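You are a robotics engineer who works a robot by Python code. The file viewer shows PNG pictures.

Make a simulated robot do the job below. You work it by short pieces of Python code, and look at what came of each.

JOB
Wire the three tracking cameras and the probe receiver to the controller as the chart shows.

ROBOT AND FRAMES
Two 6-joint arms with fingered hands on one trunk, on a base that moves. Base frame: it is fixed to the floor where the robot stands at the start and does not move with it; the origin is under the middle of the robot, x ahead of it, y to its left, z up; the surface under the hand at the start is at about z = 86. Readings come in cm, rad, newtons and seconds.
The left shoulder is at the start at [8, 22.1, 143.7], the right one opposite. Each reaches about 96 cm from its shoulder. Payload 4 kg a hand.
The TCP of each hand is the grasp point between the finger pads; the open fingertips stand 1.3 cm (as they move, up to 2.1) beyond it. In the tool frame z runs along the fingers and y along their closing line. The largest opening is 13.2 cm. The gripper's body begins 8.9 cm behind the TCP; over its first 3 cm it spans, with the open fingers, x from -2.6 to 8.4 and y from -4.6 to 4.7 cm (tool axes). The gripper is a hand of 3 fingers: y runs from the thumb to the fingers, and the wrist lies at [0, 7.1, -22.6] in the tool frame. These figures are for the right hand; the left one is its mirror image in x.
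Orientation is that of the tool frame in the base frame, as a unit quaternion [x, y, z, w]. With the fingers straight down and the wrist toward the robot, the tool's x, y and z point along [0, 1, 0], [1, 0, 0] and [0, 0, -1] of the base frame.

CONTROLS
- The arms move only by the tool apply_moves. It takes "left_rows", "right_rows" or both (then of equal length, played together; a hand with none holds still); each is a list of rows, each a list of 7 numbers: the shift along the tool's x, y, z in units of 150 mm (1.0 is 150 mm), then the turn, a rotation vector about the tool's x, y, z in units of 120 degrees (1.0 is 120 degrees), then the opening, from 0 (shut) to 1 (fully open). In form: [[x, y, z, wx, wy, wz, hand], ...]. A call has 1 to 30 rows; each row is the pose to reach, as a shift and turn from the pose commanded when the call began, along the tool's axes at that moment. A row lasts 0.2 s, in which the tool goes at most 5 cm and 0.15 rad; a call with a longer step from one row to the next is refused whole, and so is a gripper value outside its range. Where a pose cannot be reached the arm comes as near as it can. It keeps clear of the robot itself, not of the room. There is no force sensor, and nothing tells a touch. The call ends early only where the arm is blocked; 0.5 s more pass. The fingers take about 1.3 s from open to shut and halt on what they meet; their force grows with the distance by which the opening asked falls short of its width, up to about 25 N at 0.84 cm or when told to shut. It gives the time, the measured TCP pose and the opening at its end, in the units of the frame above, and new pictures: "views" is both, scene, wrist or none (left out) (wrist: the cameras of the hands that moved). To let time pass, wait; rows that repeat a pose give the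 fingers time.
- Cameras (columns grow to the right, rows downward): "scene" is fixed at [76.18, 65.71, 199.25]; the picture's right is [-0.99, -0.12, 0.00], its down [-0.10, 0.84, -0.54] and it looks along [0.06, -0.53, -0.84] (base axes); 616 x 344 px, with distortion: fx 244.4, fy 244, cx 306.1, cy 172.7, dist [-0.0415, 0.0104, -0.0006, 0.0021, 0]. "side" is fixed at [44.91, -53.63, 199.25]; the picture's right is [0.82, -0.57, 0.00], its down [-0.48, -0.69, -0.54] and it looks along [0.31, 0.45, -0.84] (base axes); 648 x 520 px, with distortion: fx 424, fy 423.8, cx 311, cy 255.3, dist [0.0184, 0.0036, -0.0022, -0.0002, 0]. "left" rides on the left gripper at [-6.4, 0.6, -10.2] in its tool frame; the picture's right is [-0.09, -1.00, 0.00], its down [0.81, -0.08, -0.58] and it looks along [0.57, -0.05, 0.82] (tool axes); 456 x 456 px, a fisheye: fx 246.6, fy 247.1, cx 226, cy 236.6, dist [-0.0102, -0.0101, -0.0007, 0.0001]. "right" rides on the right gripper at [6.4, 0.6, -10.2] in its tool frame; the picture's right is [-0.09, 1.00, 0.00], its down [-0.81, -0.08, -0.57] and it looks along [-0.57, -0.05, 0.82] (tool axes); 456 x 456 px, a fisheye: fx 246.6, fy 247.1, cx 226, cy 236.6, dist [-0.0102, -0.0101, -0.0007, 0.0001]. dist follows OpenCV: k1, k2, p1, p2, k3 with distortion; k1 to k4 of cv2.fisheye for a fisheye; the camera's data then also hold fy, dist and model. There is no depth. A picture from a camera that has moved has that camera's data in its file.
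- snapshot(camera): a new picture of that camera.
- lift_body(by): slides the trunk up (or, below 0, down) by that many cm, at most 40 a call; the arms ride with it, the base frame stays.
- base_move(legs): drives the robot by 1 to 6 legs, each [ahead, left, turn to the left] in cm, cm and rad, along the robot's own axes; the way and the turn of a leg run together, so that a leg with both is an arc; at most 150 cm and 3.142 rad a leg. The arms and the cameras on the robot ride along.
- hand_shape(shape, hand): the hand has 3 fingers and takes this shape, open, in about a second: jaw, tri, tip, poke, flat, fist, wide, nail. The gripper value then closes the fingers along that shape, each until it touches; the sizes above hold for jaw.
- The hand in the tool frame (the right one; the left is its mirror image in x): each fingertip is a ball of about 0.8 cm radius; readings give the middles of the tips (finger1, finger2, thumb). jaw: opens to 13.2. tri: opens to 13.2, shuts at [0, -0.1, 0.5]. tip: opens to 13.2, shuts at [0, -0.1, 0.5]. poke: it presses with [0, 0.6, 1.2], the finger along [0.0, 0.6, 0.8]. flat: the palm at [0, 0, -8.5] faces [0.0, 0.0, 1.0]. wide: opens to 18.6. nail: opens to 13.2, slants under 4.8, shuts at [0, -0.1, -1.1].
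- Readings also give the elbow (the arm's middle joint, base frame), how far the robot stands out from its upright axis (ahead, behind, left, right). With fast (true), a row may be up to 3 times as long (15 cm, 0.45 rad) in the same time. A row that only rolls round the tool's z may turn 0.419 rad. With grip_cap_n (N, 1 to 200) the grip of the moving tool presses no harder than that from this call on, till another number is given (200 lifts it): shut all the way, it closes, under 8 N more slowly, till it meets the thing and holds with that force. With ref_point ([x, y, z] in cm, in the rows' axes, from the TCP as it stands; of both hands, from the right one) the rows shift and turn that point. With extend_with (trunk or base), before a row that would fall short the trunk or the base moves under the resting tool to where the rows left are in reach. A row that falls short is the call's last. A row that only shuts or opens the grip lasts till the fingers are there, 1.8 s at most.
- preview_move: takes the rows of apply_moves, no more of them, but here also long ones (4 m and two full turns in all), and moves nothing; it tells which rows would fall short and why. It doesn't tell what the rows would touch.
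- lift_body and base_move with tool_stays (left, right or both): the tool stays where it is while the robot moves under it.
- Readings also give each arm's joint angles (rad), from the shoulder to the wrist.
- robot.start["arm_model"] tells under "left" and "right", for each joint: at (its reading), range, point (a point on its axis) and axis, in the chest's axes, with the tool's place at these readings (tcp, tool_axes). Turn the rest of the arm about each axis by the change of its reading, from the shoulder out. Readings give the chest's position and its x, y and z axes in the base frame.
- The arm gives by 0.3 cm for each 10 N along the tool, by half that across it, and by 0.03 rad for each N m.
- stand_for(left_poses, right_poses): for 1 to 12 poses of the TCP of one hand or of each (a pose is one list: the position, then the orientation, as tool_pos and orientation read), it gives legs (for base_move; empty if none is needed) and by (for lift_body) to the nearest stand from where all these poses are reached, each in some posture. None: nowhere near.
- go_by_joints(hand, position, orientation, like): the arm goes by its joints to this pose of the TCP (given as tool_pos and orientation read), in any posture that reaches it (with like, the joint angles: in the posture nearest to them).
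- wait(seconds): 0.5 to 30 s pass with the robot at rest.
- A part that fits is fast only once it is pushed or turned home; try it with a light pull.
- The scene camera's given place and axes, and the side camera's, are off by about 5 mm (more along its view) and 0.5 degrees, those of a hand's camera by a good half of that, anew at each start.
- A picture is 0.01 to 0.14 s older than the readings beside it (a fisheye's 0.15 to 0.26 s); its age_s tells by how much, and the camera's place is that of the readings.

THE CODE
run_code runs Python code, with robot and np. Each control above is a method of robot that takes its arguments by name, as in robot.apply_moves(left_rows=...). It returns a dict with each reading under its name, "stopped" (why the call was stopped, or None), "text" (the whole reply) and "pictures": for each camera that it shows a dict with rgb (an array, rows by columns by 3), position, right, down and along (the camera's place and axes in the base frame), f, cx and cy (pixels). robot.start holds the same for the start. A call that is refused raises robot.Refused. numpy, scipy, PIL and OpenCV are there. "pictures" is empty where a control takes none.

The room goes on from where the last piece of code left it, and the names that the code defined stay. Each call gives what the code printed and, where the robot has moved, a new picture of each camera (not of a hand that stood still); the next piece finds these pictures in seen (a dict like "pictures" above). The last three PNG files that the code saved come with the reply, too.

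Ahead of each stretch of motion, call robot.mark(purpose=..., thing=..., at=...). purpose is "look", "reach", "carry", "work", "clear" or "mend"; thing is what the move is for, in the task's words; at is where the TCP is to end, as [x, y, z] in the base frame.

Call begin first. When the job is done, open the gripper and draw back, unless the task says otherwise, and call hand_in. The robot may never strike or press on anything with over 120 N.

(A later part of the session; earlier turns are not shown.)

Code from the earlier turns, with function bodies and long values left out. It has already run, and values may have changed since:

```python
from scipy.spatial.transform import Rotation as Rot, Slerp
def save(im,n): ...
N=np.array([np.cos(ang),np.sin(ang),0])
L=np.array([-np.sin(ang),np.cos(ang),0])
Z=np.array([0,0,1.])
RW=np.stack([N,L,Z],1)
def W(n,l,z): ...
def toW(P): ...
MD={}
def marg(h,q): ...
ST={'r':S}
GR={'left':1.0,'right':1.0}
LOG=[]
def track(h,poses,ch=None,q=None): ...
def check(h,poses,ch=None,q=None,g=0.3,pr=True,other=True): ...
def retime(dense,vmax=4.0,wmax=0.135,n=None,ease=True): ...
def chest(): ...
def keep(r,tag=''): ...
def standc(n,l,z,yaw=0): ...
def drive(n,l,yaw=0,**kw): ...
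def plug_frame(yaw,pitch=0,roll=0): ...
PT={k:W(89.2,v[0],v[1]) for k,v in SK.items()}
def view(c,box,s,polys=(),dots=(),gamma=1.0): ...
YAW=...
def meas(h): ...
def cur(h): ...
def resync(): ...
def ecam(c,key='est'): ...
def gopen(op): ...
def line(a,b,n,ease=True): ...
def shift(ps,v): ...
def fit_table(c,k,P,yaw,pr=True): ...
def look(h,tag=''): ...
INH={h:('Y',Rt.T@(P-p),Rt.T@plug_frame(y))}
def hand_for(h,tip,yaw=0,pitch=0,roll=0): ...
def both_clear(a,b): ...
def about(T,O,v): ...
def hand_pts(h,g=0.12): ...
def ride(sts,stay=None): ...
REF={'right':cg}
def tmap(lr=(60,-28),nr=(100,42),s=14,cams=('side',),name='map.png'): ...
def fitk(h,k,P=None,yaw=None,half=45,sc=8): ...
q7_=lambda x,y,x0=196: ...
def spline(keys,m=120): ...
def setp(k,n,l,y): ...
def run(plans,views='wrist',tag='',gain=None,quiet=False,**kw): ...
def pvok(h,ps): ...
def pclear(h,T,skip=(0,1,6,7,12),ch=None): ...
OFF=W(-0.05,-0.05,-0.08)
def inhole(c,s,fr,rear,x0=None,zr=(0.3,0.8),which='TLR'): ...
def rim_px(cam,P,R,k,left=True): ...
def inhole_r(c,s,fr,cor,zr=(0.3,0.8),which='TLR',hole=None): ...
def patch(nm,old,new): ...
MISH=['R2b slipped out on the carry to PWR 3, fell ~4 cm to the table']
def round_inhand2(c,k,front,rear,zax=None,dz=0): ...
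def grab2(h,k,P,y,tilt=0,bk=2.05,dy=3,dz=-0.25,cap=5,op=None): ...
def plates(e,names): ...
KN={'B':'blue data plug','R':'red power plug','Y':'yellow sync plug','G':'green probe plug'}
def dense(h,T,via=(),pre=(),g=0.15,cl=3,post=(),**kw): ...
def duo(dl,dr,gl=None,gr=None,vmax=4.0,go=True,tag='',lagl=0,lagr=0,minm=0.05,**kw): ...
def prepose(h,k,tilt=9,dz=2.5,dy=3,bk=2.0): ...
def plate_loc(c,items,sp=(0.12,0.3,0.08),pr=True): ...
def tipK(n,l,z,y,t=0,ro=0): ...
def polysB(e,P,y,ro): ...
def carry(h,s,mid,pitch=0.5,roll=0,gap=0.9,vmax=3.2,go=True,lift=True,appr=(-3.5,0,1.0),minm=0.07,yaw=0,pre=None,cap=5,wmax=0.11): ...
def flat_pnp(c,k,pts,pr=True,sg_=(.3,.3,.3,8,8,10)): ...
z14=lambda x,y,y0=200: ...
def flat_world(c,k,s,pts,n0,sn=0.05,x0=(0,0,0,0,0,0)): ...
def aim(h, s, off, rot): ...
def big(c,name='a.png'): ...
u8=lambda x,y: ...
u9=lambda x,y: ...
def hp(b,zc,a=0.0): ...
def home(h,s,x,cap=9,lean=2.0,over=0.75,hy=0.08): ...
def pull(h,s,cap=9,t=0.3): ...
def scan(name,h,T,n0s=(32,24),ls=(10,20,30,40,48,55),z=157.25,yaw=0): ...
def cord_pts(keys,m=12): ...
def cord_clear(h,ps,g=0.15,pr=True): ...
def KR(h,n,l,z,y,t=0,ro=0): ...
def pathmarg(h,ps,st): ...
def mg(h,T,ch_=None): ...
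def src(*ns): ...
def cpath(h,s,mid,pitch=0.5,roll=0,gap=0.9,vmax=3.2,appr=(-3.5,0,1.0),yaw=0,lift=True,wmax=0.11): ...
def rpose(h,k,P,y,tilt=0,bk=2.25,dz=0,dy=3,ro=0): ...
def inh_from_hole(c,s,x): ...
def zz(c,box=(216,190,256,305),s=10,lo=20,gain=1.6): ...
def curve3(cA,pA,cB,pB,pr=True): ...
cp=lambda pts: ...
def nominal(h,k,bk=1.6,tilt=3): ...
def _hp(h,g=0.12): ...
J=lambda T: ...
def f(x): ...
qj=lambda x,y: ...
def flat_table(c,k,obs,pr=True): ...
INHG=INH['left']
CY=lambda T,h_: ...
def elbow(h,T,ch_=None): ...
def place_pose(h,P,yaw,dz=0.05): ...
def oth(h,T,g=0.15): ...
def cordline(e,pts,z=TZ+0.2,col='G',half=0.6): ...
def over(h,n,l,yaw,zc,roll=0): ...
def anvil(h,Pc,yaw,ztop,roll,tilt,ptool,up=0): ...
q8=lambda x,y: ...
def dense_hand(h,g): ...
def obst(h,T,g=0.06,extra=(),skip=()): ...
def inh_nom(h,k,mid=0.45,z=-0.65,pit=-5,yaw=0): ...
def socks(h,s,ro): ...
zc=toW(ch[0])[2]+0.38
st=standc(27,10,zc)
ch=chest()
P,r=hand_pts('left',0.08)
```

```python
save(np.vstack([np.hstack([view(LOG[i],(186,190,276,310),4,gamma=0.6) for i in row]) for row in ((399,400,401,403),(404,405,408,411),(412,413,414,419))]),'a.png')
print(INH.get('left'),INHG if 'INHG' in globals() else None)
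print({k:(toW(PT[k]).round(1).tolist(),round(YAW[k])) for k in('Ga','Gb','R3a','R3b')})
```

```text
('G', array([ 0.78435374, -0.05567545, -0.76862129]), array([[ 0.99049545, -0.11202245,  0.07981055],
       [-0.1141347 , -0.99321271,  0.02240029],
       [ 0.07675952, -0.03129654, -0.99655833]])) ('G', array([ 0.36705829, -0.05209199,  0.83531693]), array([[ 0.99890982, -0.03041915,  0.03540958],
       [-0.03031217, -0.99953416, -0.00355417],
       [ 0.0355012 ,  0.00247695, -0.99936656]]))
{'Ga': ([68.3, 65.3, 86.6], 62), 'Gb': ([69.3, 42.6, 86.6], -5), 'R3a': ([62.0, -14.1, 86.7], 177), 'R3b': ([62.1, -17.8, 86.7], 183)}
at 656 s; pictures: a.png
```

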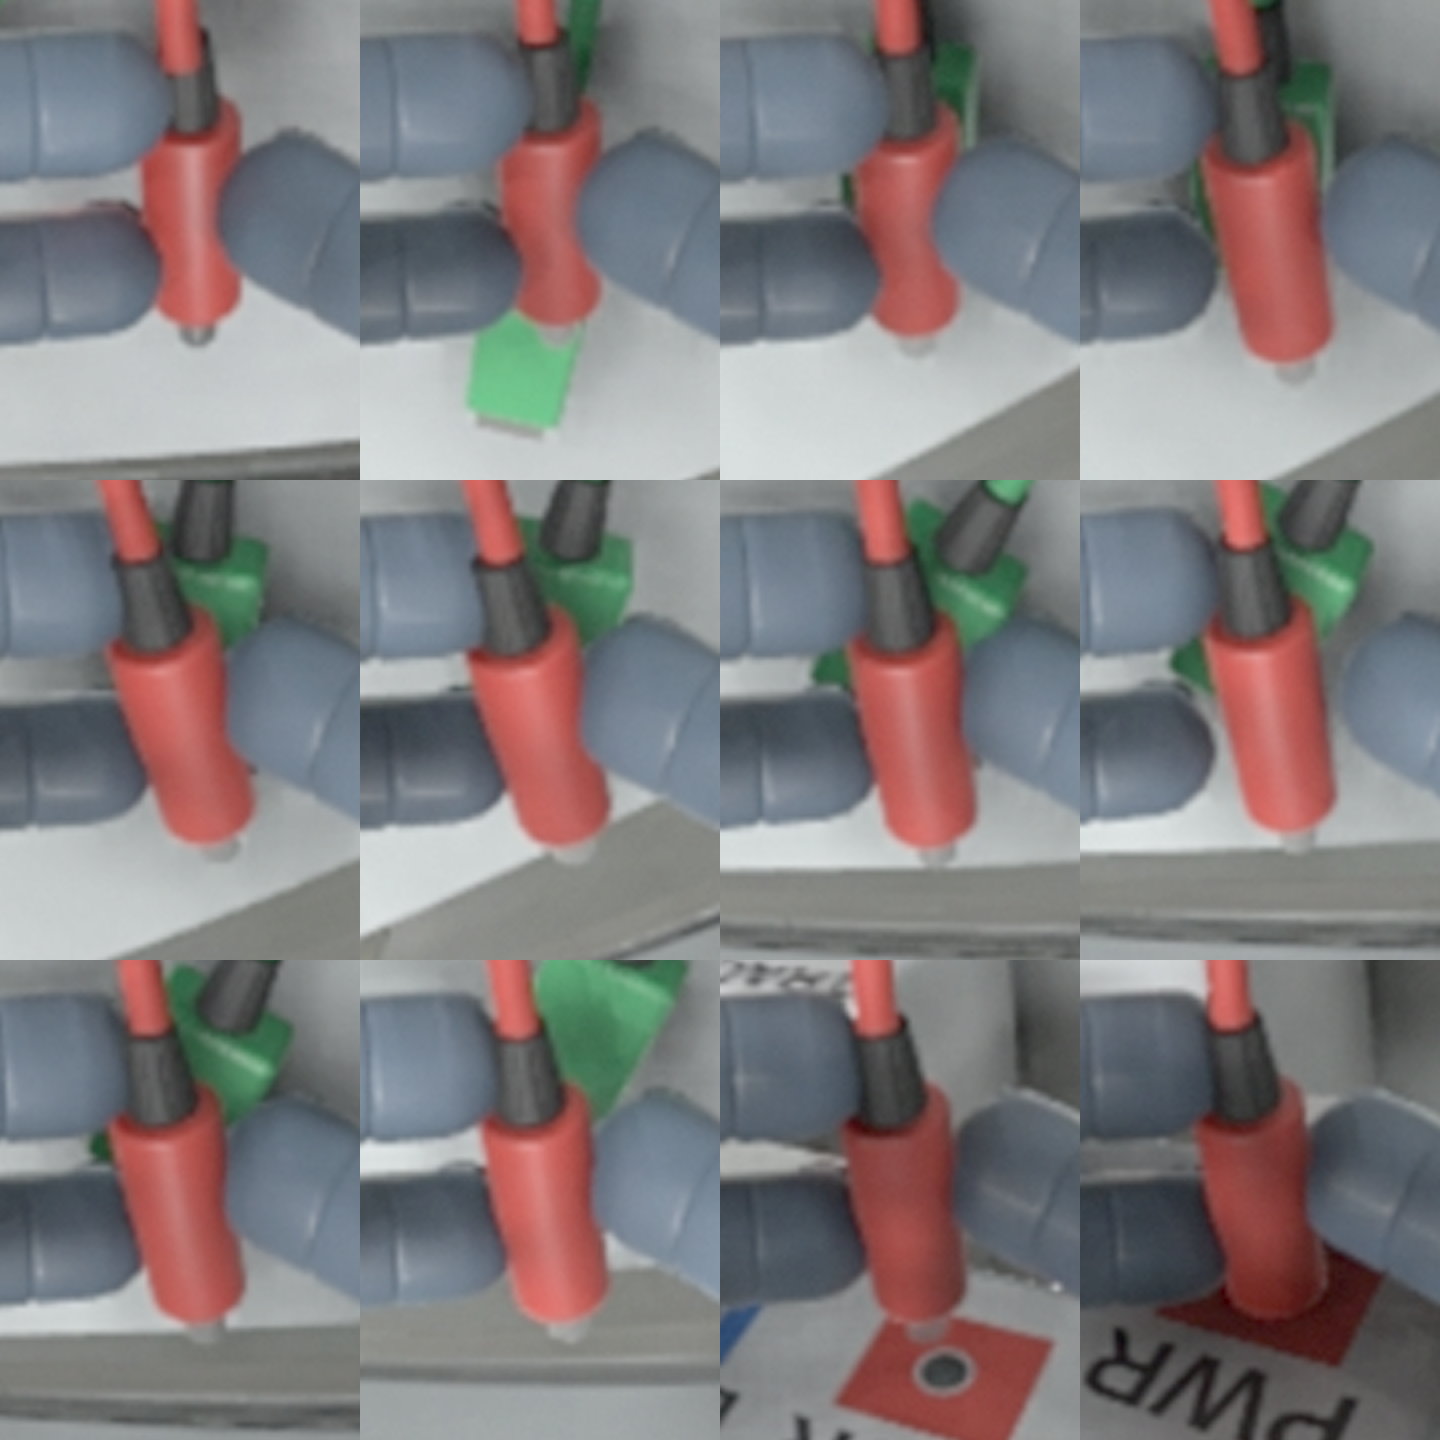

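```python
ch=chest()
c=look('right'); c['meas']=meas('right')
for k in('R3a','R3b'):
    P,y=fit_table(ecam(c,'est'),'R',PT[k]-OFF,YAW[k]); print(k,toW(P+OFF).round(2),y)
k='R3a'
Tg=rpose('left',k,PT[k]-OFF,YAW[k],tilt=5,bk=1.76,dz=2.3); print('pre',mg('left',Tg),elbow('left',Tg).round(1))
for sh in [(-4,-14,3),(-8,-14,4),(-8,-18,4),(-10,-10,6),(-4,-20,2)]:
    Tr=shift(cur('right'),W(*sh)); 
    print(sh,round(mg('right',Tr),2),both_clear([Tg],[Tr]) if False else '')
dl=dense('left',Tg,via=[W(60,-5,104)],g=0.2)
for sh in [(-4,-14,3),(-8,-14,4),(-4,-20,2)]:
    dr=[cur('right')]+line(cur('right'),shift(cur('right'),W(*sh)),20,False)
    print(sh); a,b=duo(dl,dr,gl=gopen(2.3),go=False)
for y in(70,77,85):
  for ro in(-12,-15,-20):
    T=KR('left',68.3,65.3,87.3,y,5,ro); print(y,ro,round(mg('left',T),2),elbow('left',T).round(0))
```

```text
plug moved by [-0.09 -0.04] yaw 177.4 rms 0.125 601
R3a [ 61.91 -14.14  86.71] 177.4156658093116
plug moved by [-0.04 -0.1 ] yaw 183.5 rms 0.133 605
R3b [ 62.06 -17.9   86.71] 183.50159104644916
pre 0.5206323591330853 [ 45.2  18.  123.3]
(-4, -14, 3) 0.35 
(-8, -14, 4) 0.29 
(-8, -18, 4) 0.36 
(-10, -10, 6) 0.17 
(-4, -20, 2) 0.49 
(-4, -14, 3)
left {'n': 25, 'marg': np.float64(0.15), 'at': 0, 'jstep': np.float64(0.19), 'clear': (2.4, 8, 6), 'cat': 24, 'other': None, 'qend': [-0.9, 0.34, 0.97, 0.67, -0.93, 2.1]}
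right {'n': 25, 'marg': np.float64(0.33), 'at': 12, 'jstep': np.float64(0.04), 'clear': (13.0, 8, 12), 'cat': 0, 'other': None, 'qend': [0.99, -0.44, 2.21, -0.15, -1.29, -2.06]}
between 11.2
NOT RUN
[[62.0, 19.0, 105.0], [62.0, 14.0, 103.0], [62.0, 10.0, 103.0], [61.0, 7.0, 103.0], [61.0, 4.0, 103.0], [61.0, 0.0, 101.0], [61.0, -3.0, 100.0], [61.0, -5.0, 98.0], [61.0, -8.0, 96.0], [62.0, -10.0, 94.0], [62.0, -12.0, 92.0], [62.0, -13.0, 90.0], [62.0, -14.0, 88.0]]
[[58.0, -21.0, 100.0], [58.0, -22.0, 100.0], [58.0, -23.0, 100.0], [57.0, -24.0, 100.0], [57.0, -25.0, 101.0], [57.0, -27.0, 101.0], [56.0, -28.0, 101.0], [56.0, -29.0, 101.0], [56.0, -30.0, 102.0], [55.0, -32.0, 102.0], [55.0, -33.0, 102.0], [55.0, -34.0, 102.0], [54.0, -35.0, 103.0]]
(-8, -14, 4)
left {'n': 25, 'marg': np.float64(0.15), 'at': 0, 'jstep': np.float64(0.19), 'clear': (2.4, 8, 6), 'cat': 24, 'other': None, 'qend': [-0.9, 0.34, 0.97, 0.67, -0.93, 2.1]}
right {'n': 25, 'marg': np.float64(0.29), 'at': 18, 'jstep': np.float64(0.05), 'clear': (13.0, 8, 12), 'cat': 0, 'other': None, 'qend': [1.17, -0.5, 2.27, -0.06, -1.28, -2.23]}
between 10.1
NOT RUN
[[62.0, 19.0, 105.0], [62.0, 14.0, 103.0], [62.0, 10.0, 103.0], [61.0, 7.0, 103.0], [61.0, 4.0, 103.0], [61.0, 0.0, 101.0], [61.0, -3.0, 100.0], [61.0, -5.0, 98.0], [61.0, -8.0, 96.0], [62.0, -10.0, 94.0], [62.0, -12.0, 92.0], [62.0, -13.0, 90.0], [62.0, -14.0, 88.0]]
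[[58.0, -21.0, 100.0], [58.0, -22.0, 100.0], [57.0, -23.0, 100.0], [56.0, -24.0, 101.0], [56.0, -25.0, 101.0], [55.0, -27.0, 101.0], [54.0, -28.0, 102.0], [54.0, -29.0, 102.0], [53.0, -30.0, 102.0], [52.0, -32.0, 103.0], [52.0, -33.0, 103.0], [51.0, -34.0, 103.0], [50.0, -35.0, 104.0]]
(-4, -20, 2)
left {'n': 25, 'marg': np.float64(0.15), 'at': 0, 'jstep': np.float64(0.19), 'clear': (2.4, 8, 6), 'cat': 24, 'other': None, 'qend': [-0.9, 0.34, 0.97, 0.67, -0.93, 2.1]}
right {'n': 25, 'marg': np.float64(0.35), 'at': 3, 'jstep': np.float64(0.05), 'clear': (13.0, 8, 12), 'cat': 0, 'other': None, 'qend': [1.12, -0.3, 2.08, -0.09, -1.29, -2.18]}
between 12.1
NOT RUN
[[62.0, 19.0, 105.0], [62.0, 14.0, 103.0], [62.0, 10.0, 103.0], [61.0, 7.0, 103.0], [61.0, 4.0, 103.0], [61.0, 0.0, 101.0], [61.0, -3.0, 100.0], [61.0, -5.0, 98.0], [61.0, -8.0, 96.0], [62.0, -10.0, 94.0], [62.0, -12.0, 92.0], [62.0, -13.0, 90.0], [62.0, -14.0, 88.0]]
[[58.0, -21.0, 100.0], [58.0, -22.0, 100.0], [58.0, -24.0, 100.0], [57.0, -26.0, 100.0], [57.0, -28.0, 100.0], [57.0, -29.0, 100.0], [56.0, -31.0, 101.0], [56.0, -33.0, 101.0], [56.0, -34.0, 101.0], [55.0, -36.0, 101.0], [55.0, -38.0, 101.0], [55.0, -40.0, 101.0], [54.0, -41.0, 102.0]]
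70 -12 0.5 [ 47.  41. 123.]
70 -15 0.54 [ 46.  41. 123.]
70 -20 0.58 [ 45.  41. 122.]
77 -12 0.48 [ 47.  41. 123.]
77 -15 0.52 [ 46.  41. 123.]
77 -20 0.56 [ 45.  41. 122.]
85 -12 0.44 [ 47.  42. 124.]
85 -15 0.47 [ 46.  41. 123.]
85 -20 0.52 [ 45.  41. 122.]
at 658 s; pictures: none, as the robot has not moved
```

```python
setp('R3a',61.95,-14.12,177.3); setp('R3b',62.08,-17.85,183.3); k='R3a'
Tg=rpose('left',k,PT[k]-OFF,YAW[k],tilt=5,bk=1.76,dz=2.0)
dl=dense('left',Tg,via=[W(60,-5,104)],g=0.2)
dr=[cur('right')]+line(cur('right'),shift(cur('right'),W(-4,-13,3)),20,False)
a,b=duo(dl,dr,gl=gopen(2.2),go=False); print(pvok('left',a),pvok('right',b))
robot.mark(purpose='reach',thing='red power plug',at=Tg[0].tolist())
r=duo(dl,dr,gl=gopen(2.2),tag='preR3a',grip_cap_n=5)
P,y=fitk('left','R3a'); print(toW(P).round(2),y)
```

```text
left {'n': 25, 'marg': np.float64(0.15), 'at': 0, 'jstep': np.float64(0.19), 'clear': (2.1, 8, 6), 'cat': 24, 'other': None, 'qend': [-0.9, 0.34, 0.96, 0.67, -0.92, 2.1]}
right {'n': 25, 'marg': np.float64(0.33), 'at': 14, 'jstep': np.float64(0.04), 'clear': (13.0, 8, 12), 'cat': 0, 'other': None, 'qend': [0.97, -0.47, 2.23, -0.16, -1.28, -2.03]}
between 10.6
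NOT RUN
[[62.0, 19.0, 105.0], [62.0, 14.0, 103.0], [62.0, 10.0, 103.0], [61.0, 7.0, 103.0], [61.0, 4.0, 102.0], [61.0, 0.0, 101.0], [61.0, -3.0, 100.0], [61.0, -5.0, 98.0], [61.0, -8.0, 96.0], [62.0, -10.0, 94.0], [62.0, -12.0, 92.0], [62.0, -13.0, 89.0], [62.0, -14.0, 88.0]]
[[58.0, -21.0, 100.0], [58.0, -22.0, 100.0], [58.0, -23.0, 100.0], [57.0, -24.0, 100.0], [57.0, -25.0, 101.0], [57.0, -26.0, 101.0], [56.0, -27.0, 101.0], [56.0, -28.0, 101.0], [56.0, -30.0, 102.0], [55.0, -31.0, 102.0], [55.0, -32.0, 102.0], [55.0, -33.0, 102.0], [54.0, -34.0, 103.0]]
preview: every row is in reach
preview: right hand would fall short: row 2, 3, 4, 5, 6, 7, 8, 9, 10, 11, 12, 13, 14, 15, 16, 17, 18, 19, 20, 21, 22, 23, 24, 25 (row 2: the arm would meet the robot's body; short by 0.4 cm and 0.0 rad; another posture of the arm reaches the last pose; with extend_with the robot looks for a place from which 
every row is in reach right hand would fall short: row 2, 3, 4, 5, 6, 7, 8, 9, 10, 11, 12, 13, 14, 15, 16, 17, 18, 19, 20, 21, 22, 23, 24, 25 (row 2: the arm would meet the robot's body; short by 0.4 cm and 0.0 rad; another posture of the arm reaches the last pose; with extend_with the robot looks for a place from which the rows are in reach)
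left {'n': 25, 'marg': np.float64(0.15), 'at': 0, 'jstep': np.float64(0.19), 'clear': (2.1, 8, 6), 'cat': 24, 'other': None, 'qend': [-0.9, 0.34, 0.96, 0.67, -0.92, 2.1]}
right {'n': 25, 'marg': np.float64(0.33), 'at': 14, 'jstep': np.float64(0.04), 'clear': (13.0, 8, 12), 'cat': 0, 'other': None, 'qend': [0.97, -0.47, 2.23, -0.16, -1.28, -2.03]}
between 10.6
!! ["right hand out of reach, approached as far as the arm can: row 2 (row 2: the arm would meet the robot's body; short by 0.4 cm and 0.0 rad)"]
left W [ 61.99  16.61 103.84] err [-0.32 30.69 15.79] [  32.4  -26.4 -156. ] open 0.0  t 660.9
right W [ 58.36 -20.74  99.43] err [ 3.89 12.81 -3.12] [-0.  -0.1  0. ] open 2.41  t 660.9
plug moved by [-0.26  0.42] yaw 177.8 rms 0.065 389
crop origin 26 -19 scale 8
[ 61.74 -13.65  86.79] 177.80888645870937
at 662 s; pictures: scene, left, side, d1.png
```

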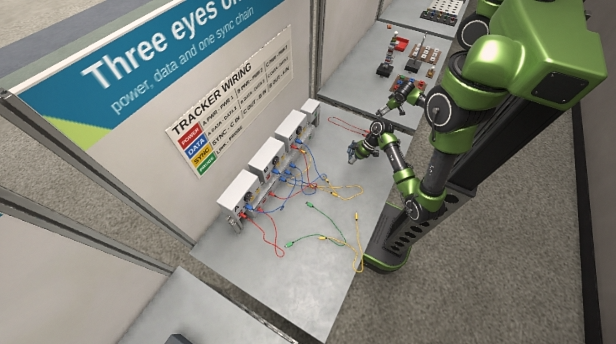

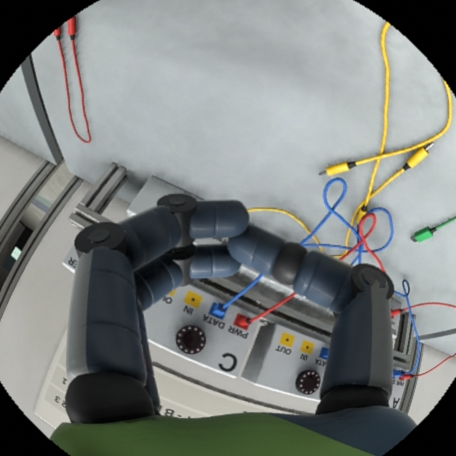

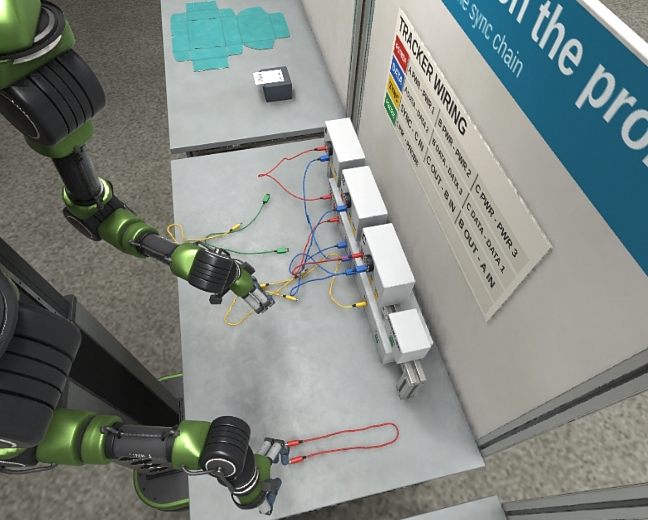

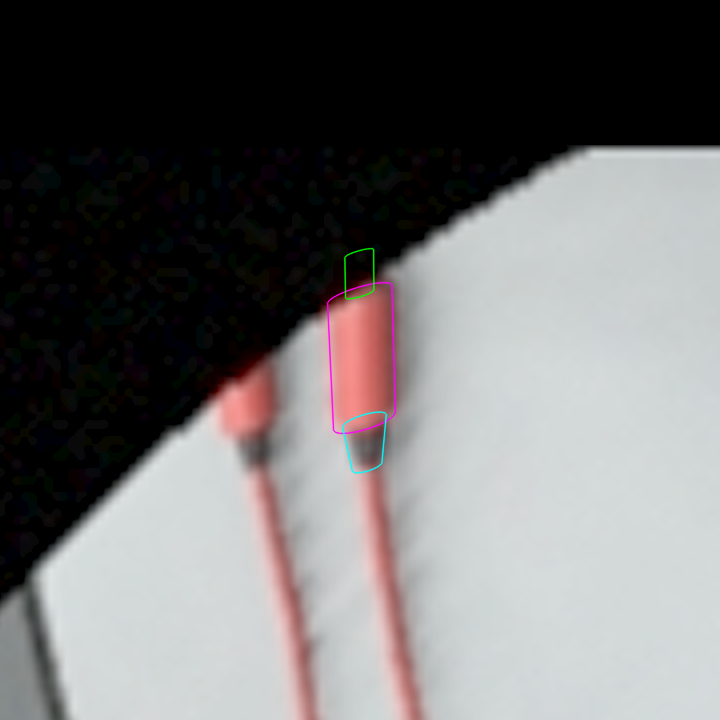

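```python
MISH.append('a two-arm move stopped after 2 rows: right arm too near own body') if isinstance(MISH,list) else None
resync(); GR['left']=0.0; ch=chest()
print(ST['r']['right_elbow'] if 'right_elbow' in ST['r'] else [k for k in ST['r']])
for sh in [(0,-13,0),(2,-13,0),(4,-13,2),(4,-13,0),(6,-12,3),(0,-16,-2),(8,-12,4)]:
    dr=[cur('right')]+line(cur('right'),shift(cur('right'),W(*sh)),20,False); print(sh,elbow('right',dr[-1]).round(1),end=' '); pvok('right',dr[1:])
print(elbow('right',cur('right')).round(1))
_duo0=duo
def duo(dl,dr,gl=None,gr=None,go=True,**kw):
    import io,contextlib
    kw0={k:v for k,v in kw.items() if k in('vmax','lagl','lagr','minm')}
    with contextlib.redirect_stdout(io.StringIO()): a,b=_duo0(dl,dr,gl,gr,go=False,**kw0)
    ok=all('every row' in pvok(h,p) for h,p in(('left',a),('right',b)))
    return _duo0(dl,dr,gl,gr,go=go and ok,**kw)
```

```text
[13.14, -14.16, 124.29]
(0, -13, 0) [ 27.9  -5.1 121.1] preview: right hand would fall short: row 1, 2, 3, 4, 5, 6, 7, 8, 9, 10, 11, 12, 13, 14, 15, 16, 17, 18, 19, 20 (row 1: the arm would meet the robot's body; short by 0.7 cm and 0.0 rad; another posture of the arm reaches the last pose; with extend_with the robot looks for a place from which the rows are in r
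(2, -13, 0) [ 28.4  -6.5 120.7] preview: right hand would fall short: row 1, 2, 3, 4, 5, 6, 7, 8, 9, 10, 11, 12, 13, 14, 15, 16, 17, 18, 19, 20 (row 1: the arm would meet the robot's body; short by 0.7 cm and 0.0 rad; another posture of the arm reaches the last pose; with extend_with the robot looks for a place from which the rows are in r
(4, -13, 2) [ 29.2  -8.  120.4] preview: right hand would fall short: row 1, 2, 3, 4, 5, 6, 7, 8, 9, 10, 11, 12, 13, 14, 15, 16, 17, 18, 19, 20 (row 1: the arm would meet the robot's body; short by 0.7 cm and 0.0 rad; another posture of the arm reaches the last pose; with extend_with the robot looks for a place from which the rows are in r
(4, -13, 0) [ 29.1  -7.9 120.4] preview: right hand would fall short: row 1, 2, 3, 4, 5, 6, 7, 8, 9, 10, 11, 12, 13, 14, 15, 16, 17, 18, 19, 20 (row 1: the arm would meet the robot's body; short by 0.7 cm and 0.0 rad; another posture of the arm reaches the last pose; with extend_with the robot looks for a place from which the rows are in r
(6, -12, 3) [ 29.7  -9.1 120.1] preview: right hand would fall short: row 1, 2, 3, 4, 5, 6, 7, 8, 9, 10, 11, 12, 13, 14, 15, 16, 17, 18, 19, 20 (row 1: the arm would meet the robot's body; short by 0.7 cm and 0.0 rad; another posture of the arm reaches the last pose; with extend_with the robot looks for a place from which the rows are in r
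(0, -16, -2) [ 30.   -6.4 120.5] preview: right hand would fall short: row 1, 2, 3, 4, 5, 6, 7, 8, 9, 10, 11, 12, 13, 14, 15, 16, 17, 18, 19, 20 (row 1: the arm would meet the robot's body; short by 0.8 cm and 0.0 rad; another posture of the arm reaches the last pose; with extend_with the robot looks for a place from which the rows are in r
(8, -12, 4) [ 31.  -10.4 119.8] preview: right hand would fall short: row 1, 2, 3, 4, 5, 6, 7, 8, 9, 10, 11, 12, 13, 14, 15, 16, 17, 18, 19, 20 (row 1: the arm would meet the robot's body; short by 0.8 cm and 0.0 rad; another posture of the arm reaches the last pose; with extend_with the robot looks for a place from which the rows are in r
[ 17.8  -8.3 124.1]
at 664 s; pictures: scene, side
```

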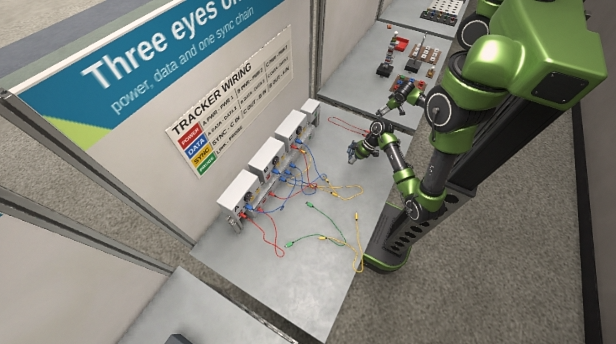

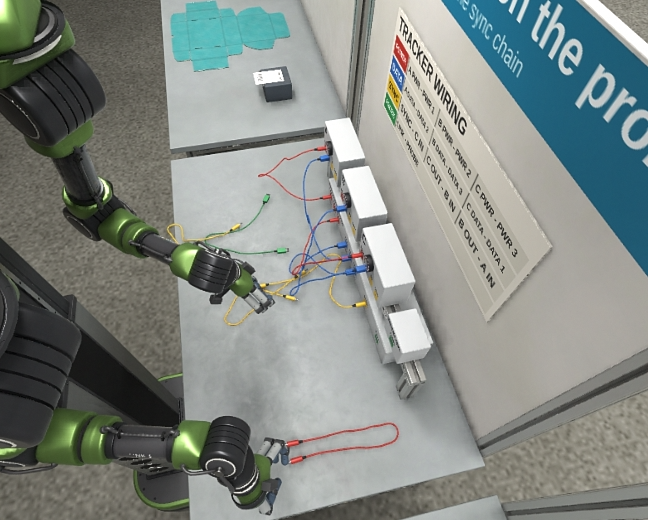

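```python
T0=cur('right'); cands={}
for nm,(mid,end) in {'a':((4,-2,1,18),(6,-14,3,5)),'b':((3,0,0,15),(4,-14,3,0)),'c':((6,-1,0,20),(8,-14,3,8)),'d':((2,-1,0,10),(0,-14,3,-5))}.items():
    ks=[T0]+[about(shift(T0,W(*m[:3])),T0[0]+W(*m[:3]),L*(26-m[3])) for m in(mid,end)]
    d=spline(ks,40); cands[nm]=d; ps=retime(d,2.0); print(nm,[elbow('right',p)[:2].round(1).tolist() for p in ps[::2]],'tilt',toW(d[-1][1][:,2]).round(2)); pvok('right',ps)
```

```text
a [[18.6, -8.6], [23.6, -10.1], [28.7, -11.0], [32.2, -11.9], [35.1, -13.3], [36.4, -14.1]] tilt [ 0.09  0.16 -0.98]
preview: every row is in reach
b [[18.7, -9.0], [25.6, -11.4], [30.0, -11.8], [32.4, -12.2], [34.4, -12.9], [36.1, -13.9]] tilt [-0.    0.16 -0.99]
preview: every row is in reach
c [[18.3, -8.7], [22.1, -10.4], [27.0, -11.3], [30.7, -11.8], [33.4, -12.5], [35.9, -13.7], [37.0, -14.4]] tilt [ 0.14  0.16 -0.98]
preview: every row is in reach
d [[18.7, -8.8], [24.7, -10.9], [30.8, -12.1], [32.5, -12.2], [33.6, -12.5], [34.7, -13.0]] tilt [-0.09  0.16 -0.98]
preview: every row is in reach
at 666 s; pictures: scene, side
```

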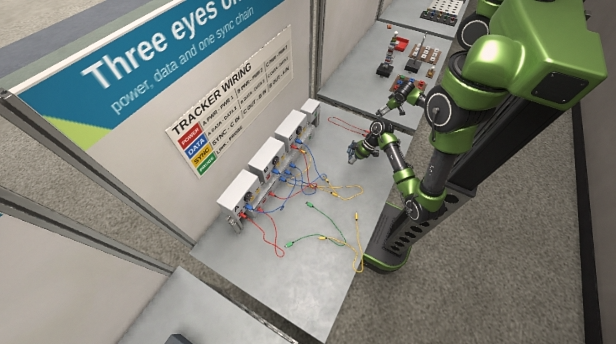

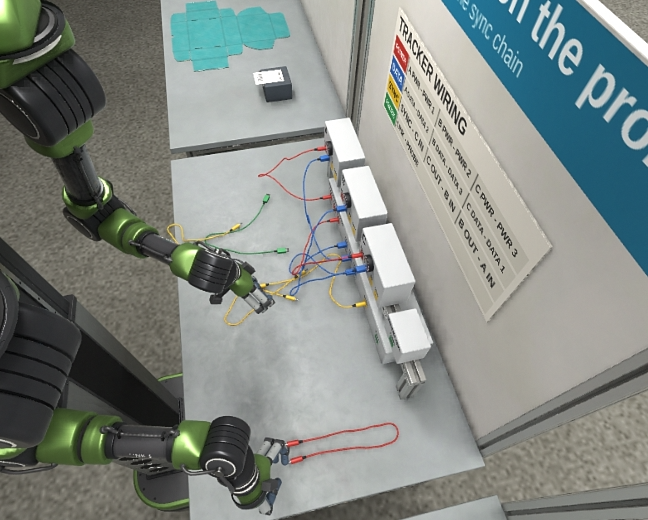

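```python
r=keep(robot.snapshot(camera='left')); resync(); ch=chest(); print(toW(ch[0]),toW(cur('right')[0]),toW(cur('left')[0]))
T0=cur('right'); ks=[T0]+[about(shift(T0,W(*m[:3])),T0[0]+W(*m[:3]),L*(26-m[3])) for m in((2.5,-1.5,0,12),(0,-17,2,0))]
dr=spline(ks,60); dl=dense('left',Tg,via=[W(60,-5,104)],g=0.2)
robot.mark(purpose='reach',thing='red power plug',at=Tg[0].tolist())
r=duo(dl,dr,gl=gopen(2.2),tag='preR3a',grip_cap_n=5)
if isinstance(r,dict) and not r['bad']: P,y=fitk('left','R3a'); print(toW(P).round(2),y)
```

```text
[ 27.71301871   8.83860164 157.17      ] [ 58.35545062 -20.73999007  99.42767403] [ 62.00586805  16.59912857 103.82893062]
preview: every row is in reach
preview: every row is in reach
left {'n': 24, 'marg': np.float64(0.16), 'at': 0, 'jstep': np.float64(0.17), 'clear': (2.1, 8, 6), 'cat': 23, 'other': None, 'qend': [-0.91, 0.34, 0.96, 0.67, -0.92, 2.1]}
right {'n': 24, 'marg': np.float64(0.22), 'at': 11, 'jstep': np.float64(0.06), 'clear': (12.9, 8, 12), 'cat': 0, 'other': None, 'qend': [0.69, -0.11, 1.94, -0.56, -1.7, -1.98]}
between 7.9
left W [ 62.52 -14.09  88.19] err [ 0.21 -0.01  0.15] [-0.3 -0.1 -0.1] open 2.19  t 674.8
right W [ 58.45 -37.69 101.57] err [0.09 0.05 0.14] [ 0.  -0.   0.1] open 2.41  t 674.8
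plug moved by [-0.25  0.16] yaw 177.6 rms 0.22 1071
crop origin 185 176 scale 8
[ 61.75 -13.91  86.79] 177.60220897064352
at 675 s; pictures: scene, right, left, side, d1.png
```

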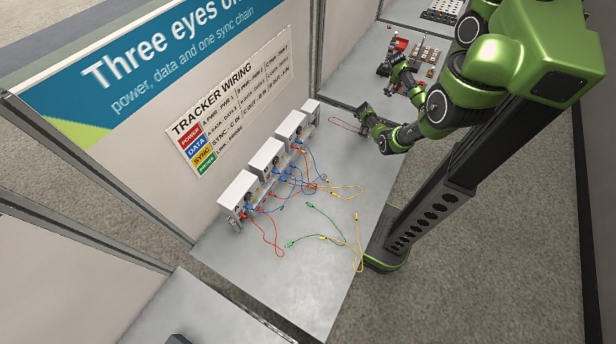

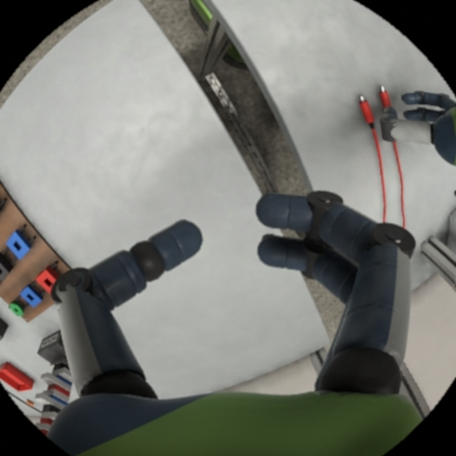

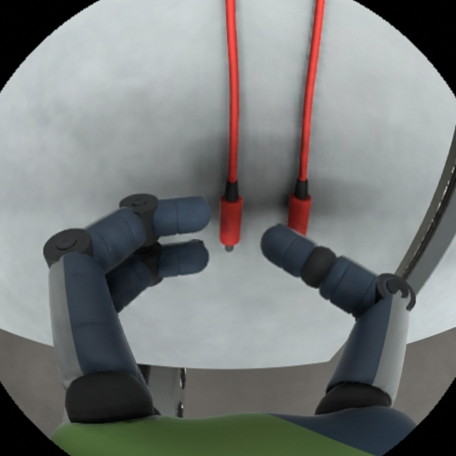

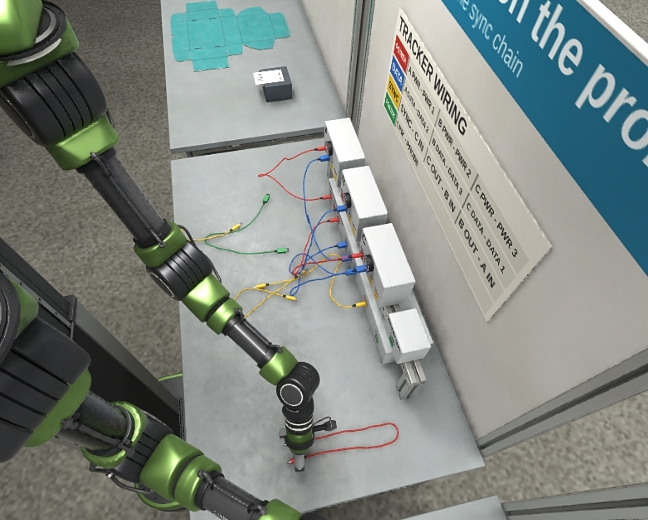

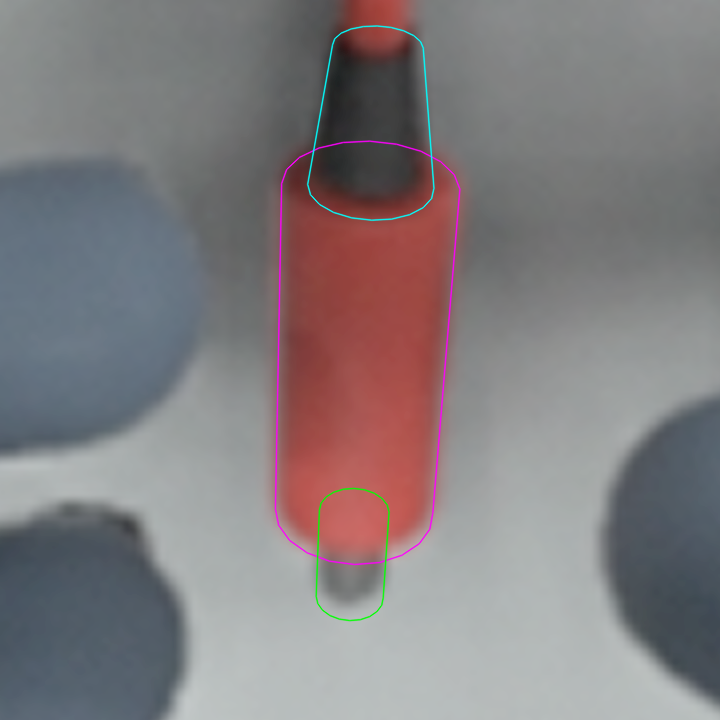

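```python
def grab3(h,k,P,y,tilt=5,bk=1.72,dy=3,dz=-0.3,cap=5,op=None,ro=0):
    T=rpose(h,k,P,y,tilt,bk,dz,dy,ro); ps=line(cur(h),T,4)
    if 'every row' not in pvok(h,ps): return None
    robot.mark(purpose='reach',thing=KN[k[0]],at=T[0].tolist())
    r=run({h:(ps,None if op is None else gopen(op))},tag='down',grip_cap_n=cap); cd=ST[h]
    if r['bad']: return None
    r=run({h:([T]*3,0)},tag='shut',grip_cap_n=cap); cg=ST[h]; REF[h]=cg
    save(np.hstack([view(x,(196,200,266,305),7,gamma=0.6) for x in (cd,cg)]),'d1.png'); return cg
cg=grab3('left','R3a',P,y,op=1.8)
```

```text
preview: every row is in reach
left W [ 62.1  -14.01  85.83] err [ 0.09 -0.09  0.08] [-0.2 -0.2  0.2] open 1.99  t 676.0
left W [ 62.1  -14.    85.81] err [ 0.09 -0.09  0.07] [-0.2 -0.1  0.1] open 0.81 [[-1.25, 1.25, -1.03], [1.26, 1.09, -1.06], [0.02, -1.2, -1.33]] t 677.2
at 677 s; pictures: scene, left, side, d1.png
```

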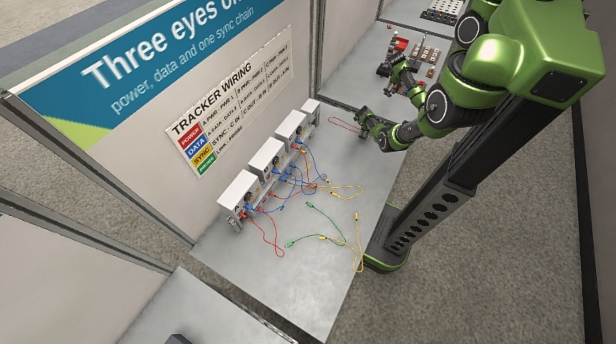

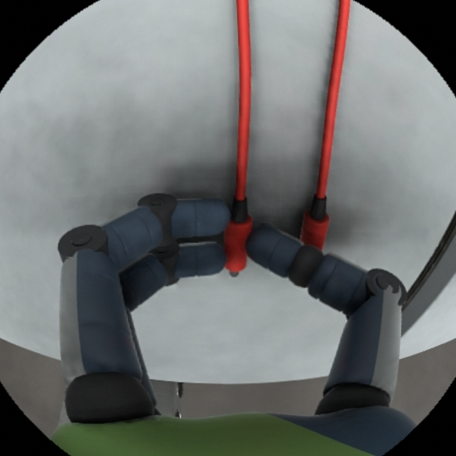

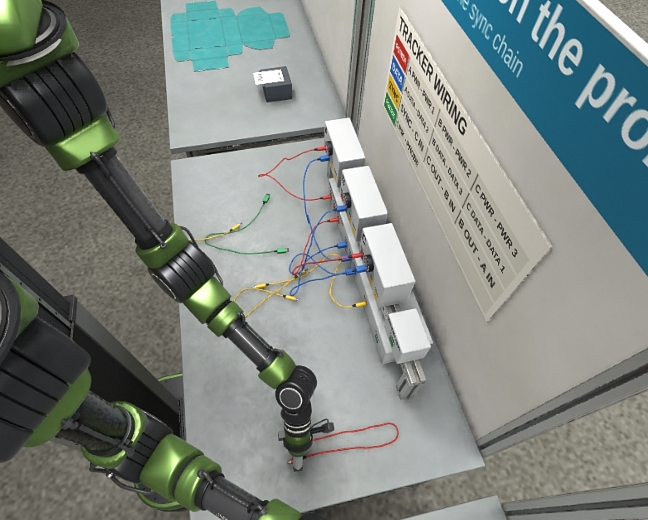

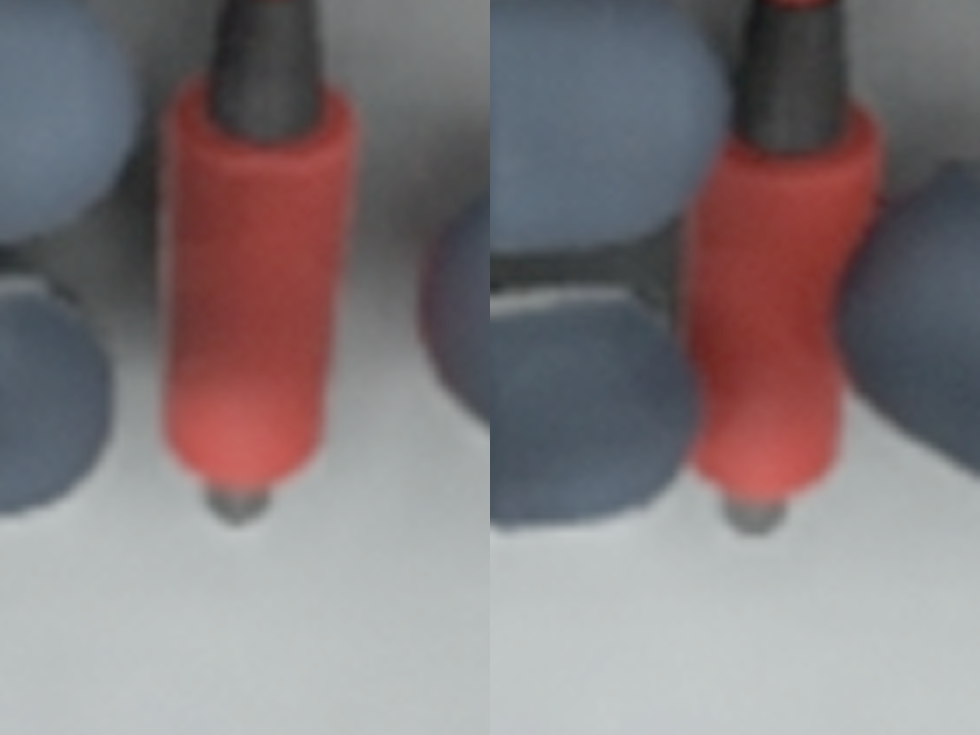

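```python
INH['left']=round_inhand2(cg,'R',q7_(765,500),q7_(797,172),dz=-0.17)
TT=85.97
def anv_eval(h,rel_,gx,gy,roll,tilt,mid=0.62,r=0.565,zt=-1.1,pr=False):
    # plug frame: x ahead, y left, z up from table; G centre at (gx,gy), heading -rel_
    s=1 if h=='left' else -1
    R=RW.T@KR(h,0,0,0,0,tilt,roll*s)[1]; C=np.array([0,0,0.82+r]); pt=np.array([mid*s,-0.05,zt])
    balls={'th':((0,-1.43,-1.27),0.87),'ff':((1.2*s,1.33,-1.05),0.8),'rf':((-1.2*s,1.1,-1.05),0.8),'rfo':((-1.2*s,1.5,-1.05),0.8)}
    Rg=Rot.from_euler('z',-rel_*s,degrees=True).as_matrix(); G=np.array([gx,gy*s,0.41]); out={}
    for n,(p,rad) in balls.items():
        X=C+R@(np.array(p)-pt); u=Rg.T@(X-G); d=np.linalg.norm(np.maximum(0,np.abs(u)-[1.325,0.75,0.41]))-rad
        t=np.clip(u[0],-2.4,-1.325); d=min(d,np.linalg.norm(u-[t,0,0])-rad-0.3); out[n]=d; out[n+'_t']=X[2]-rad
    sup=lambda x:(np.array([1.325,0.75])-np.abs(Rg.T@(np.array([x,0,0])-G))[:2]).min()
    out['s-0.8']=sup(-0.8); out['s0']=sup(0.0)
    return out
best_=[]
for tilt in(8,13):
  best_=[]
  for rel_ in(-10,0,10,20,30):
    b=max(((min(v for k,v in anv_eval('left',rel_,gx,gy,ro,tilt).items() if not k.endswith('_t')),gx,gy,ro) for gx in np.arange(-0.8,0.7,0.15) for gy in np.arange(-0.9,-0.1,0.07) for ro in(-14,-18,-22)))
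    print(tilt,rel_,np.round(b,2),{k:round(float(v),2) for k,v in anv_eval('left',rel_,*b[1:],tilt).items()})
INH0=INH['left']
for yaw,mid in((4,0.6),(7,0.65),(12,0.72)):
  for pit in(-9,-13,-15):
    INH['left']=inh_nom('left','R',mid,-1.1,pit,yaw)
    print(yaw,mid,pit,[(ro,obst('left',hand_for('left',PT['P2']+0.85*N,0,0,ro))) for ro in(-4,)])
INH['left']=INH0
```

```text
len 2.81 mid [ 0.54 -0.18 -0.68] front [ 1.9  -0.24 -0.56] dir [ 0.995 -0.044  0.084]
8 -10 [  0.13   0.1   -0.34 -22.  ] {'th': 0.14, 'th_t': 0.07, 'ff': 0.34, 'ff_t': 1.13, 'rf': 0.13, 'rf_t': 0.74, 'rfo': 0.35, 'rfo_t': 0.88, 's-0.8': 0.26, 's0': 0.4}
8 0 [  0.19   0.25  -0.55 -22.  ] {'th': 0.25, 'th_t': 0.07, 'ff': 0.31, 'ff_t': 1.13, 'rf': 0.19, 'rf_t': 0.74, 'rfo': 0.35, 'rfo_t': 0.88, 's-0.8': 0.2, 's0': 0.2}
8 10 [  0.13   0.25  -0.62 -22.  ] {'th': 0.13, 'th_t': 0.07, 'ff': 0.31, 'ff_t': 1.13, 'rf': 0.14, 'rf_t': 0.74, 'rfo': 0.34, 'rfo_t': 0.88, 's-0.8': 0.18, 's0': 0.18}
8 20 [  0.06   0.25  -0.76 -22.  ] {'th': 0.06, 'th_t': 0.07, 'ff': 0.31, 'ff_t': 1.13, 'rf': 0.11, 'rf_t': 0.74, 'rfo': 0.36, 'rfo_t': 0.88, 's-0.8': 0.08, 's0': 0.12}
8 30 [  0.02   0.1   -0.9  -22.  ] {'th': 0.04, 'th_t': 0.07, 'ff': 0.31, 'ff_t': 1.13, 'rf': 0.06, 'rf_t': 0.74, 'rfo': 0.35, 'rfo_t': 0.88, 's-0.8': 0.1, 's0': 0.02}
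13 -10 [  0.05   0.25  -0.27 -22.  ] {'th': 0.07, 'th_t': 0.02, 'ff': 0.39, 'ff_t': 1.18, 'rf': 0.05, 'rf_t': 0.59, 'rfo': 0.37, 'rfo_t': 0.74, 's-0.8': 0.3, 's0': 0.44}
13 0 [  0.12   0.4   -0.48 -22.  ] {'th': 0.15, 'th_t': 0.02, 'ff': 0.36, 'ff_t': 1.18, 'rf': 0.14, 'rf_t': 0.59, 'rfo': 0.37, 'rfo_t': 0.74, 's-0.8': 0.12, 's0': 0.27}
13 10 [  0.05   0.4   -0.55 -18.  ] {'th': 0.06, 'th_t': 0.11, 'ff': 0.27, 'ff_t': 1.09, 'rf': 0.09, 'rf_t': 0.5, 'rfo': 0.3, 'rfo_t': 0.63, 's-0.8': 0.05, 's0': 0.28}
13 20 [ -0.     0.25  -0.76 -22.  ] {'th': 0.03, 'th_t': 0.02, 'ff': 0.36, 'ff_t': 1.18, 'rf': -0.0, 'rf_t': 0.59, 'rfo': 0.27, 'rfo_t': 0.74, 's-0.8': 0.08, 's0': 0.12}
13 30 [ -0.01   0.25  -0.83 -18.  ] {'th': -0.01, 'th_t': 0.11, 'ff': 0.27, 'ff_t': 1.09, 'rf': 0.01, 'rf_t': 0.5, 'rfo': 0.32, 'rfo_t': 0.63, 's-0.8': 0.0, 's0': 0.16}
4 0.6 -9 [(-4, {'tip': 0.03, 'face': -0.7, 'lens': 1.6, 'P1': 0.43})]
4 0.6 -13 [(-4, {'tip': 0.04, 'face': 0.09, 'lens': 2.5, 'P1': 0.38})]
4 0.6 -15 [(-4, {'tip': 0.04, 'face': 0.31, 'lens': 2.99, 'P1': 0.36})]
7 0.65 -9 [(-4, {'tip': 0.15, 'face': -0.66, 'lens': 1.9, 'P1': 0.44})]
7 0.65 -13 [(-4, {'tip': 0.16, 'face': 0.12, 'lens': 2.82, 'P1': 0.41})]
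7 0.65 -15 [(-4, {'tip': 0.16, 'face': 0.52, 'lens': 3.33, 'P1': 0.39})]
12 0.72 -9 [(-4, {'tip': 0.34, 'face': -0.6, 'lens': 2.44, 'P1': 0.48})]
12 0.72 -13 [(-4, {'tip': 0.34, 'face': 0.18, 'lens': 3.4, 'P1': 0.46})]
12 0.72 -15 [(-4, {'tip': 0.34, 'face': 0.58, 'lens': 3.92, 'P1': 0.45})]
at 677 s; pictures: none, as the robot has not moved
```

```python
h='left'
def over2(h,n,l,z,yaw,roll=0,pitch=0):
    k,Pt,Rp=INH[h]; R=plug_frame(yaw,pitch,roll)@Rp.T; return W(n,l,z)-R@Pt,R
def go(h,ps,purpose,thing,g=None,tag='',minm=0.06,mincl=0.1,skip=0,**kw):
    d=check(h,ps[skip:],g=max(GR[h],g or 0,0.08)); ok='every row' in pvok(h,ps)
    if not(ok and d and d['marg']>minm and d['clear'][0]>mincl and d['other']>1.5 and d['jstep']<0.4):
        print('NOT RUN')
        if d: print([(toW(p[0]).round(0).tolist(),float(round(marg(h,q),2))) for p,q in zip(ps[::2],track(h,ps)[::2])])
        return None
    robot.mark(purpose=purpose,thing=thing,at=ps[-1][0].tolist())
    gg=None if g is None else (np.linspace(GR[h],g,len(ps)+1)[1:] if abs(g-GR[h])>0.15 else g)
    r=run({h:(ps,gg)},tag=tag,**kw); return None if r['bad'] else r
T0=cur(h); pre=[shift(T0,Z*z) for z in (0.25,0.7,1.4)]
d62=np.array([np.cos(np.radians(62)),np.sin(np.radians(62))]); l62=np.array([-d62[1],d62[0]]); pe=np.array([68.3,65.3])-5.8*d62+0.5*l62
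keys=[pre[-1],over2(h,61.5,-10,93,160,-4),over2(h,61,4,102,122,-8),over2(h,61,24,107,95,-12),over2(h,62,44,102,75,-18),over2(h,64,56,93,65,-22),over2(h,*pe,89.0,62,-22)]
ps=pre+retime(spline(keys),3.2,0.11); print(len(ps),[elbow(h,p)[:2].round(0).tolist() for p in ps[::4]])
r=go(h,ps,'carry','red power plug onto the flat green plug for a deeper grip',tag='overGa',skip=3,grip_cap_n=5)
```

```text
34 [[46.0, 17.0], [45.0, 19.0], [43.0, 22.0], [40.0, 26.0], [36.0, 30.0], [31.0, 31.0], [29.0, 29.0], [33.0, 29.0], [39.0, 34.0]]
left {'n': 31, 'marg': np.float64(-0.46), 'at': 16, 'jstep': np.float64(0.23), 'clear': (1.7, 8, 6), 'cat': 0, 'other': np.float64(15.4), 'qend': [0.8, 0.05, 1.39, -0.33, -1.45, -1.24]}
preview: left hand would fall short: row 12, 13, 14, 15, 16, 17, 18, 19, 20, 21, 22, 23, 24, 25, 26, 27, 28, 29, 30 (row 12: joint 5 at its end (1 is at the shoulder); short by 2.8 cm and 0.087 rad; another posture of the arm reaches the last pose; with extend_with the robot looks for a place from which the 
NOT RUN
[([62.0, -14.0, 86.0], 0.84), ([62.0, -14.0, 87.0], 0.91), ([62.0, -13.0, 89.0], 0.95), ([62.0, -10.0, 93.0], 0.7), ([62.0, -6.0, 96.0], 0.46), ([62.0, -2.0, 98.0], 0.22), ([61.0, 4.0, 101.0], -0.01), ([61.0, 9.0, 104.0], -0.21), ([61.0, 15.0, 105.0], -0.36), ([61.0, 22.0, 106.0], -0.45), ([61.0, 28.0, 106.0], -0.44), ([62.0, 34.0, 105.0], -0.34), ([62.0, 40.0, 103.0], -0.17), ([62.0, 45.0, 100.0], 0.02), ([63.0, 51.0, 97.0], 0.21), ([64.0, 55.0, 93.0], 0.39), ([65.0, 59.0, 89.0], 0.53)]
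at 677 s; pictures: scene, side
```

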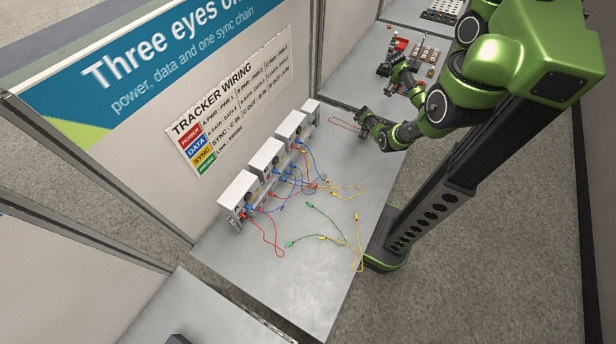

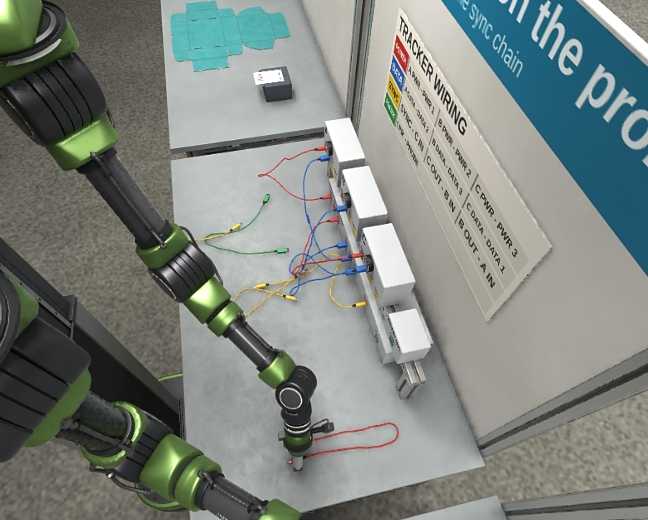

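```python
for l,y in((4,122),(15,105),(24,95),(34,85),(44,75)):
    print(l,[(z,[round(float(mg(h,over2(h,62,l,z,y,ro))),2) for ro in(-12,-25,-38)]) for z in(95,100,105)])
```

```text
4 [(95, [0.18, 0.26, 0.33]), (100, [0.05, 0.12, 0.18]), (105, [-0.07, -0.02, 0.04])]
15 [(95, [-0.03, 0.15, 0.32]), (100, [-0.16, 0.0, 0.18]), (105, [-0.3, -0.14, 0.03])]
24 [(95, [-0.11, 0.13, 0.39]), (100, [-0.25, -0.02, 0.25]), (105, [-0.4, -0.17, 0.1])]
34 [(95, [-0.09, 0.17, 0.48]), (100, [-0.23, 0.03, 0.34]), (105, [-0.38, -0.12, 0.19])]
44 [(95, [0.04, 0.27, 0.51]), (100, [-0.09, 0.13, 0.37]), (105, [-0.23, -0.02, 0.22])]
at 677 s; pictures: none, as the robot has not moved
```

```python
keys=[pre[-1],over2(h,62,-10,92,160,-6),over2(h,62.5,3,97,124,-24),over2(h,62.5,23,100,95,-38),over2(h,62.5,43,99,76,-35),over2(h,64,55.5,92.5,65,-26),over2(h,*pe,89.0,62,-22)]
ps=pre+retime(spline(keys),3.2,0.11); print(len(ps),[elbow(h,p)[:2].round(0).tolist() for p in ps[::4]])
r=go(h,ps,'carry','red power plug onto the flat green plug for a deeper grip',tag='overGa',skip=3,grip_cap_n=5)
if r: save(view(ST[h],(176,190,296,340),7,gamma=0.6),'d1.png')
```

```text
34 [[46.0, 17.0], [45.0, 18.0], [44.0, 21.0], [40.0, 25.0], [33.0, 33.0], [23.0, 35.0], [22.0, 26.0], [31.0, 27.0], [39.0, 34.0]]
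left {'n': 31, 'marg': np.float64(0.14), 'at': 12, 'jstep': np.float64(0.24), 'clear': (1.6, 8, 6), 'cat': 0, 'other': np.float64(15.4), 'qend': [0.8, 0.05, 1.39, -0.33, -1.45, -1.24]}
preview: left hand would fall short: row 23, 24, 25, 26, 27, 28, 29, 30 (row 23: the arm would meet the robot's body; short by 2.7 cm and 0.052 rad; another posture of the arm reaches the last pose; with extend_with the robot looks for a place from which the rows are in reach)
NOT RUN
[([62.0, -14.0, 86.0], 0.84), ([62.0, -14.0, 87.0], 0.91), ([62.0, -13.0, 89.0], 0.95), ([63.0, -10.0, 91.0], 0.74), ([63.0, -7.0, 93.0], 0.54), ([63.0, -3.0, 95.0], 0.37), ([63.0, 2.0, 96.0], 0.24), ([63.0, 7.0, 97.0], 0.15), ([63.0, 13.0, 98.0], 0.14), ([63.0, 19.0, 99.0], 0.2), ([63.0, 25.0, 100.0], 0.27), ([63.0, 32.0, 100.0], 0.33), ([63.0, 38.0, 99.0], 0.34), ([63.0, 44.0, 98.0], 0.34), ([63.0, 50.0, 95.0], 0.37), ([64.0, 55.0, 92.0], 0.45), ([65.0, 59.0, 89.0], 0.54)]
at 677 s; pictures: scene, side
```

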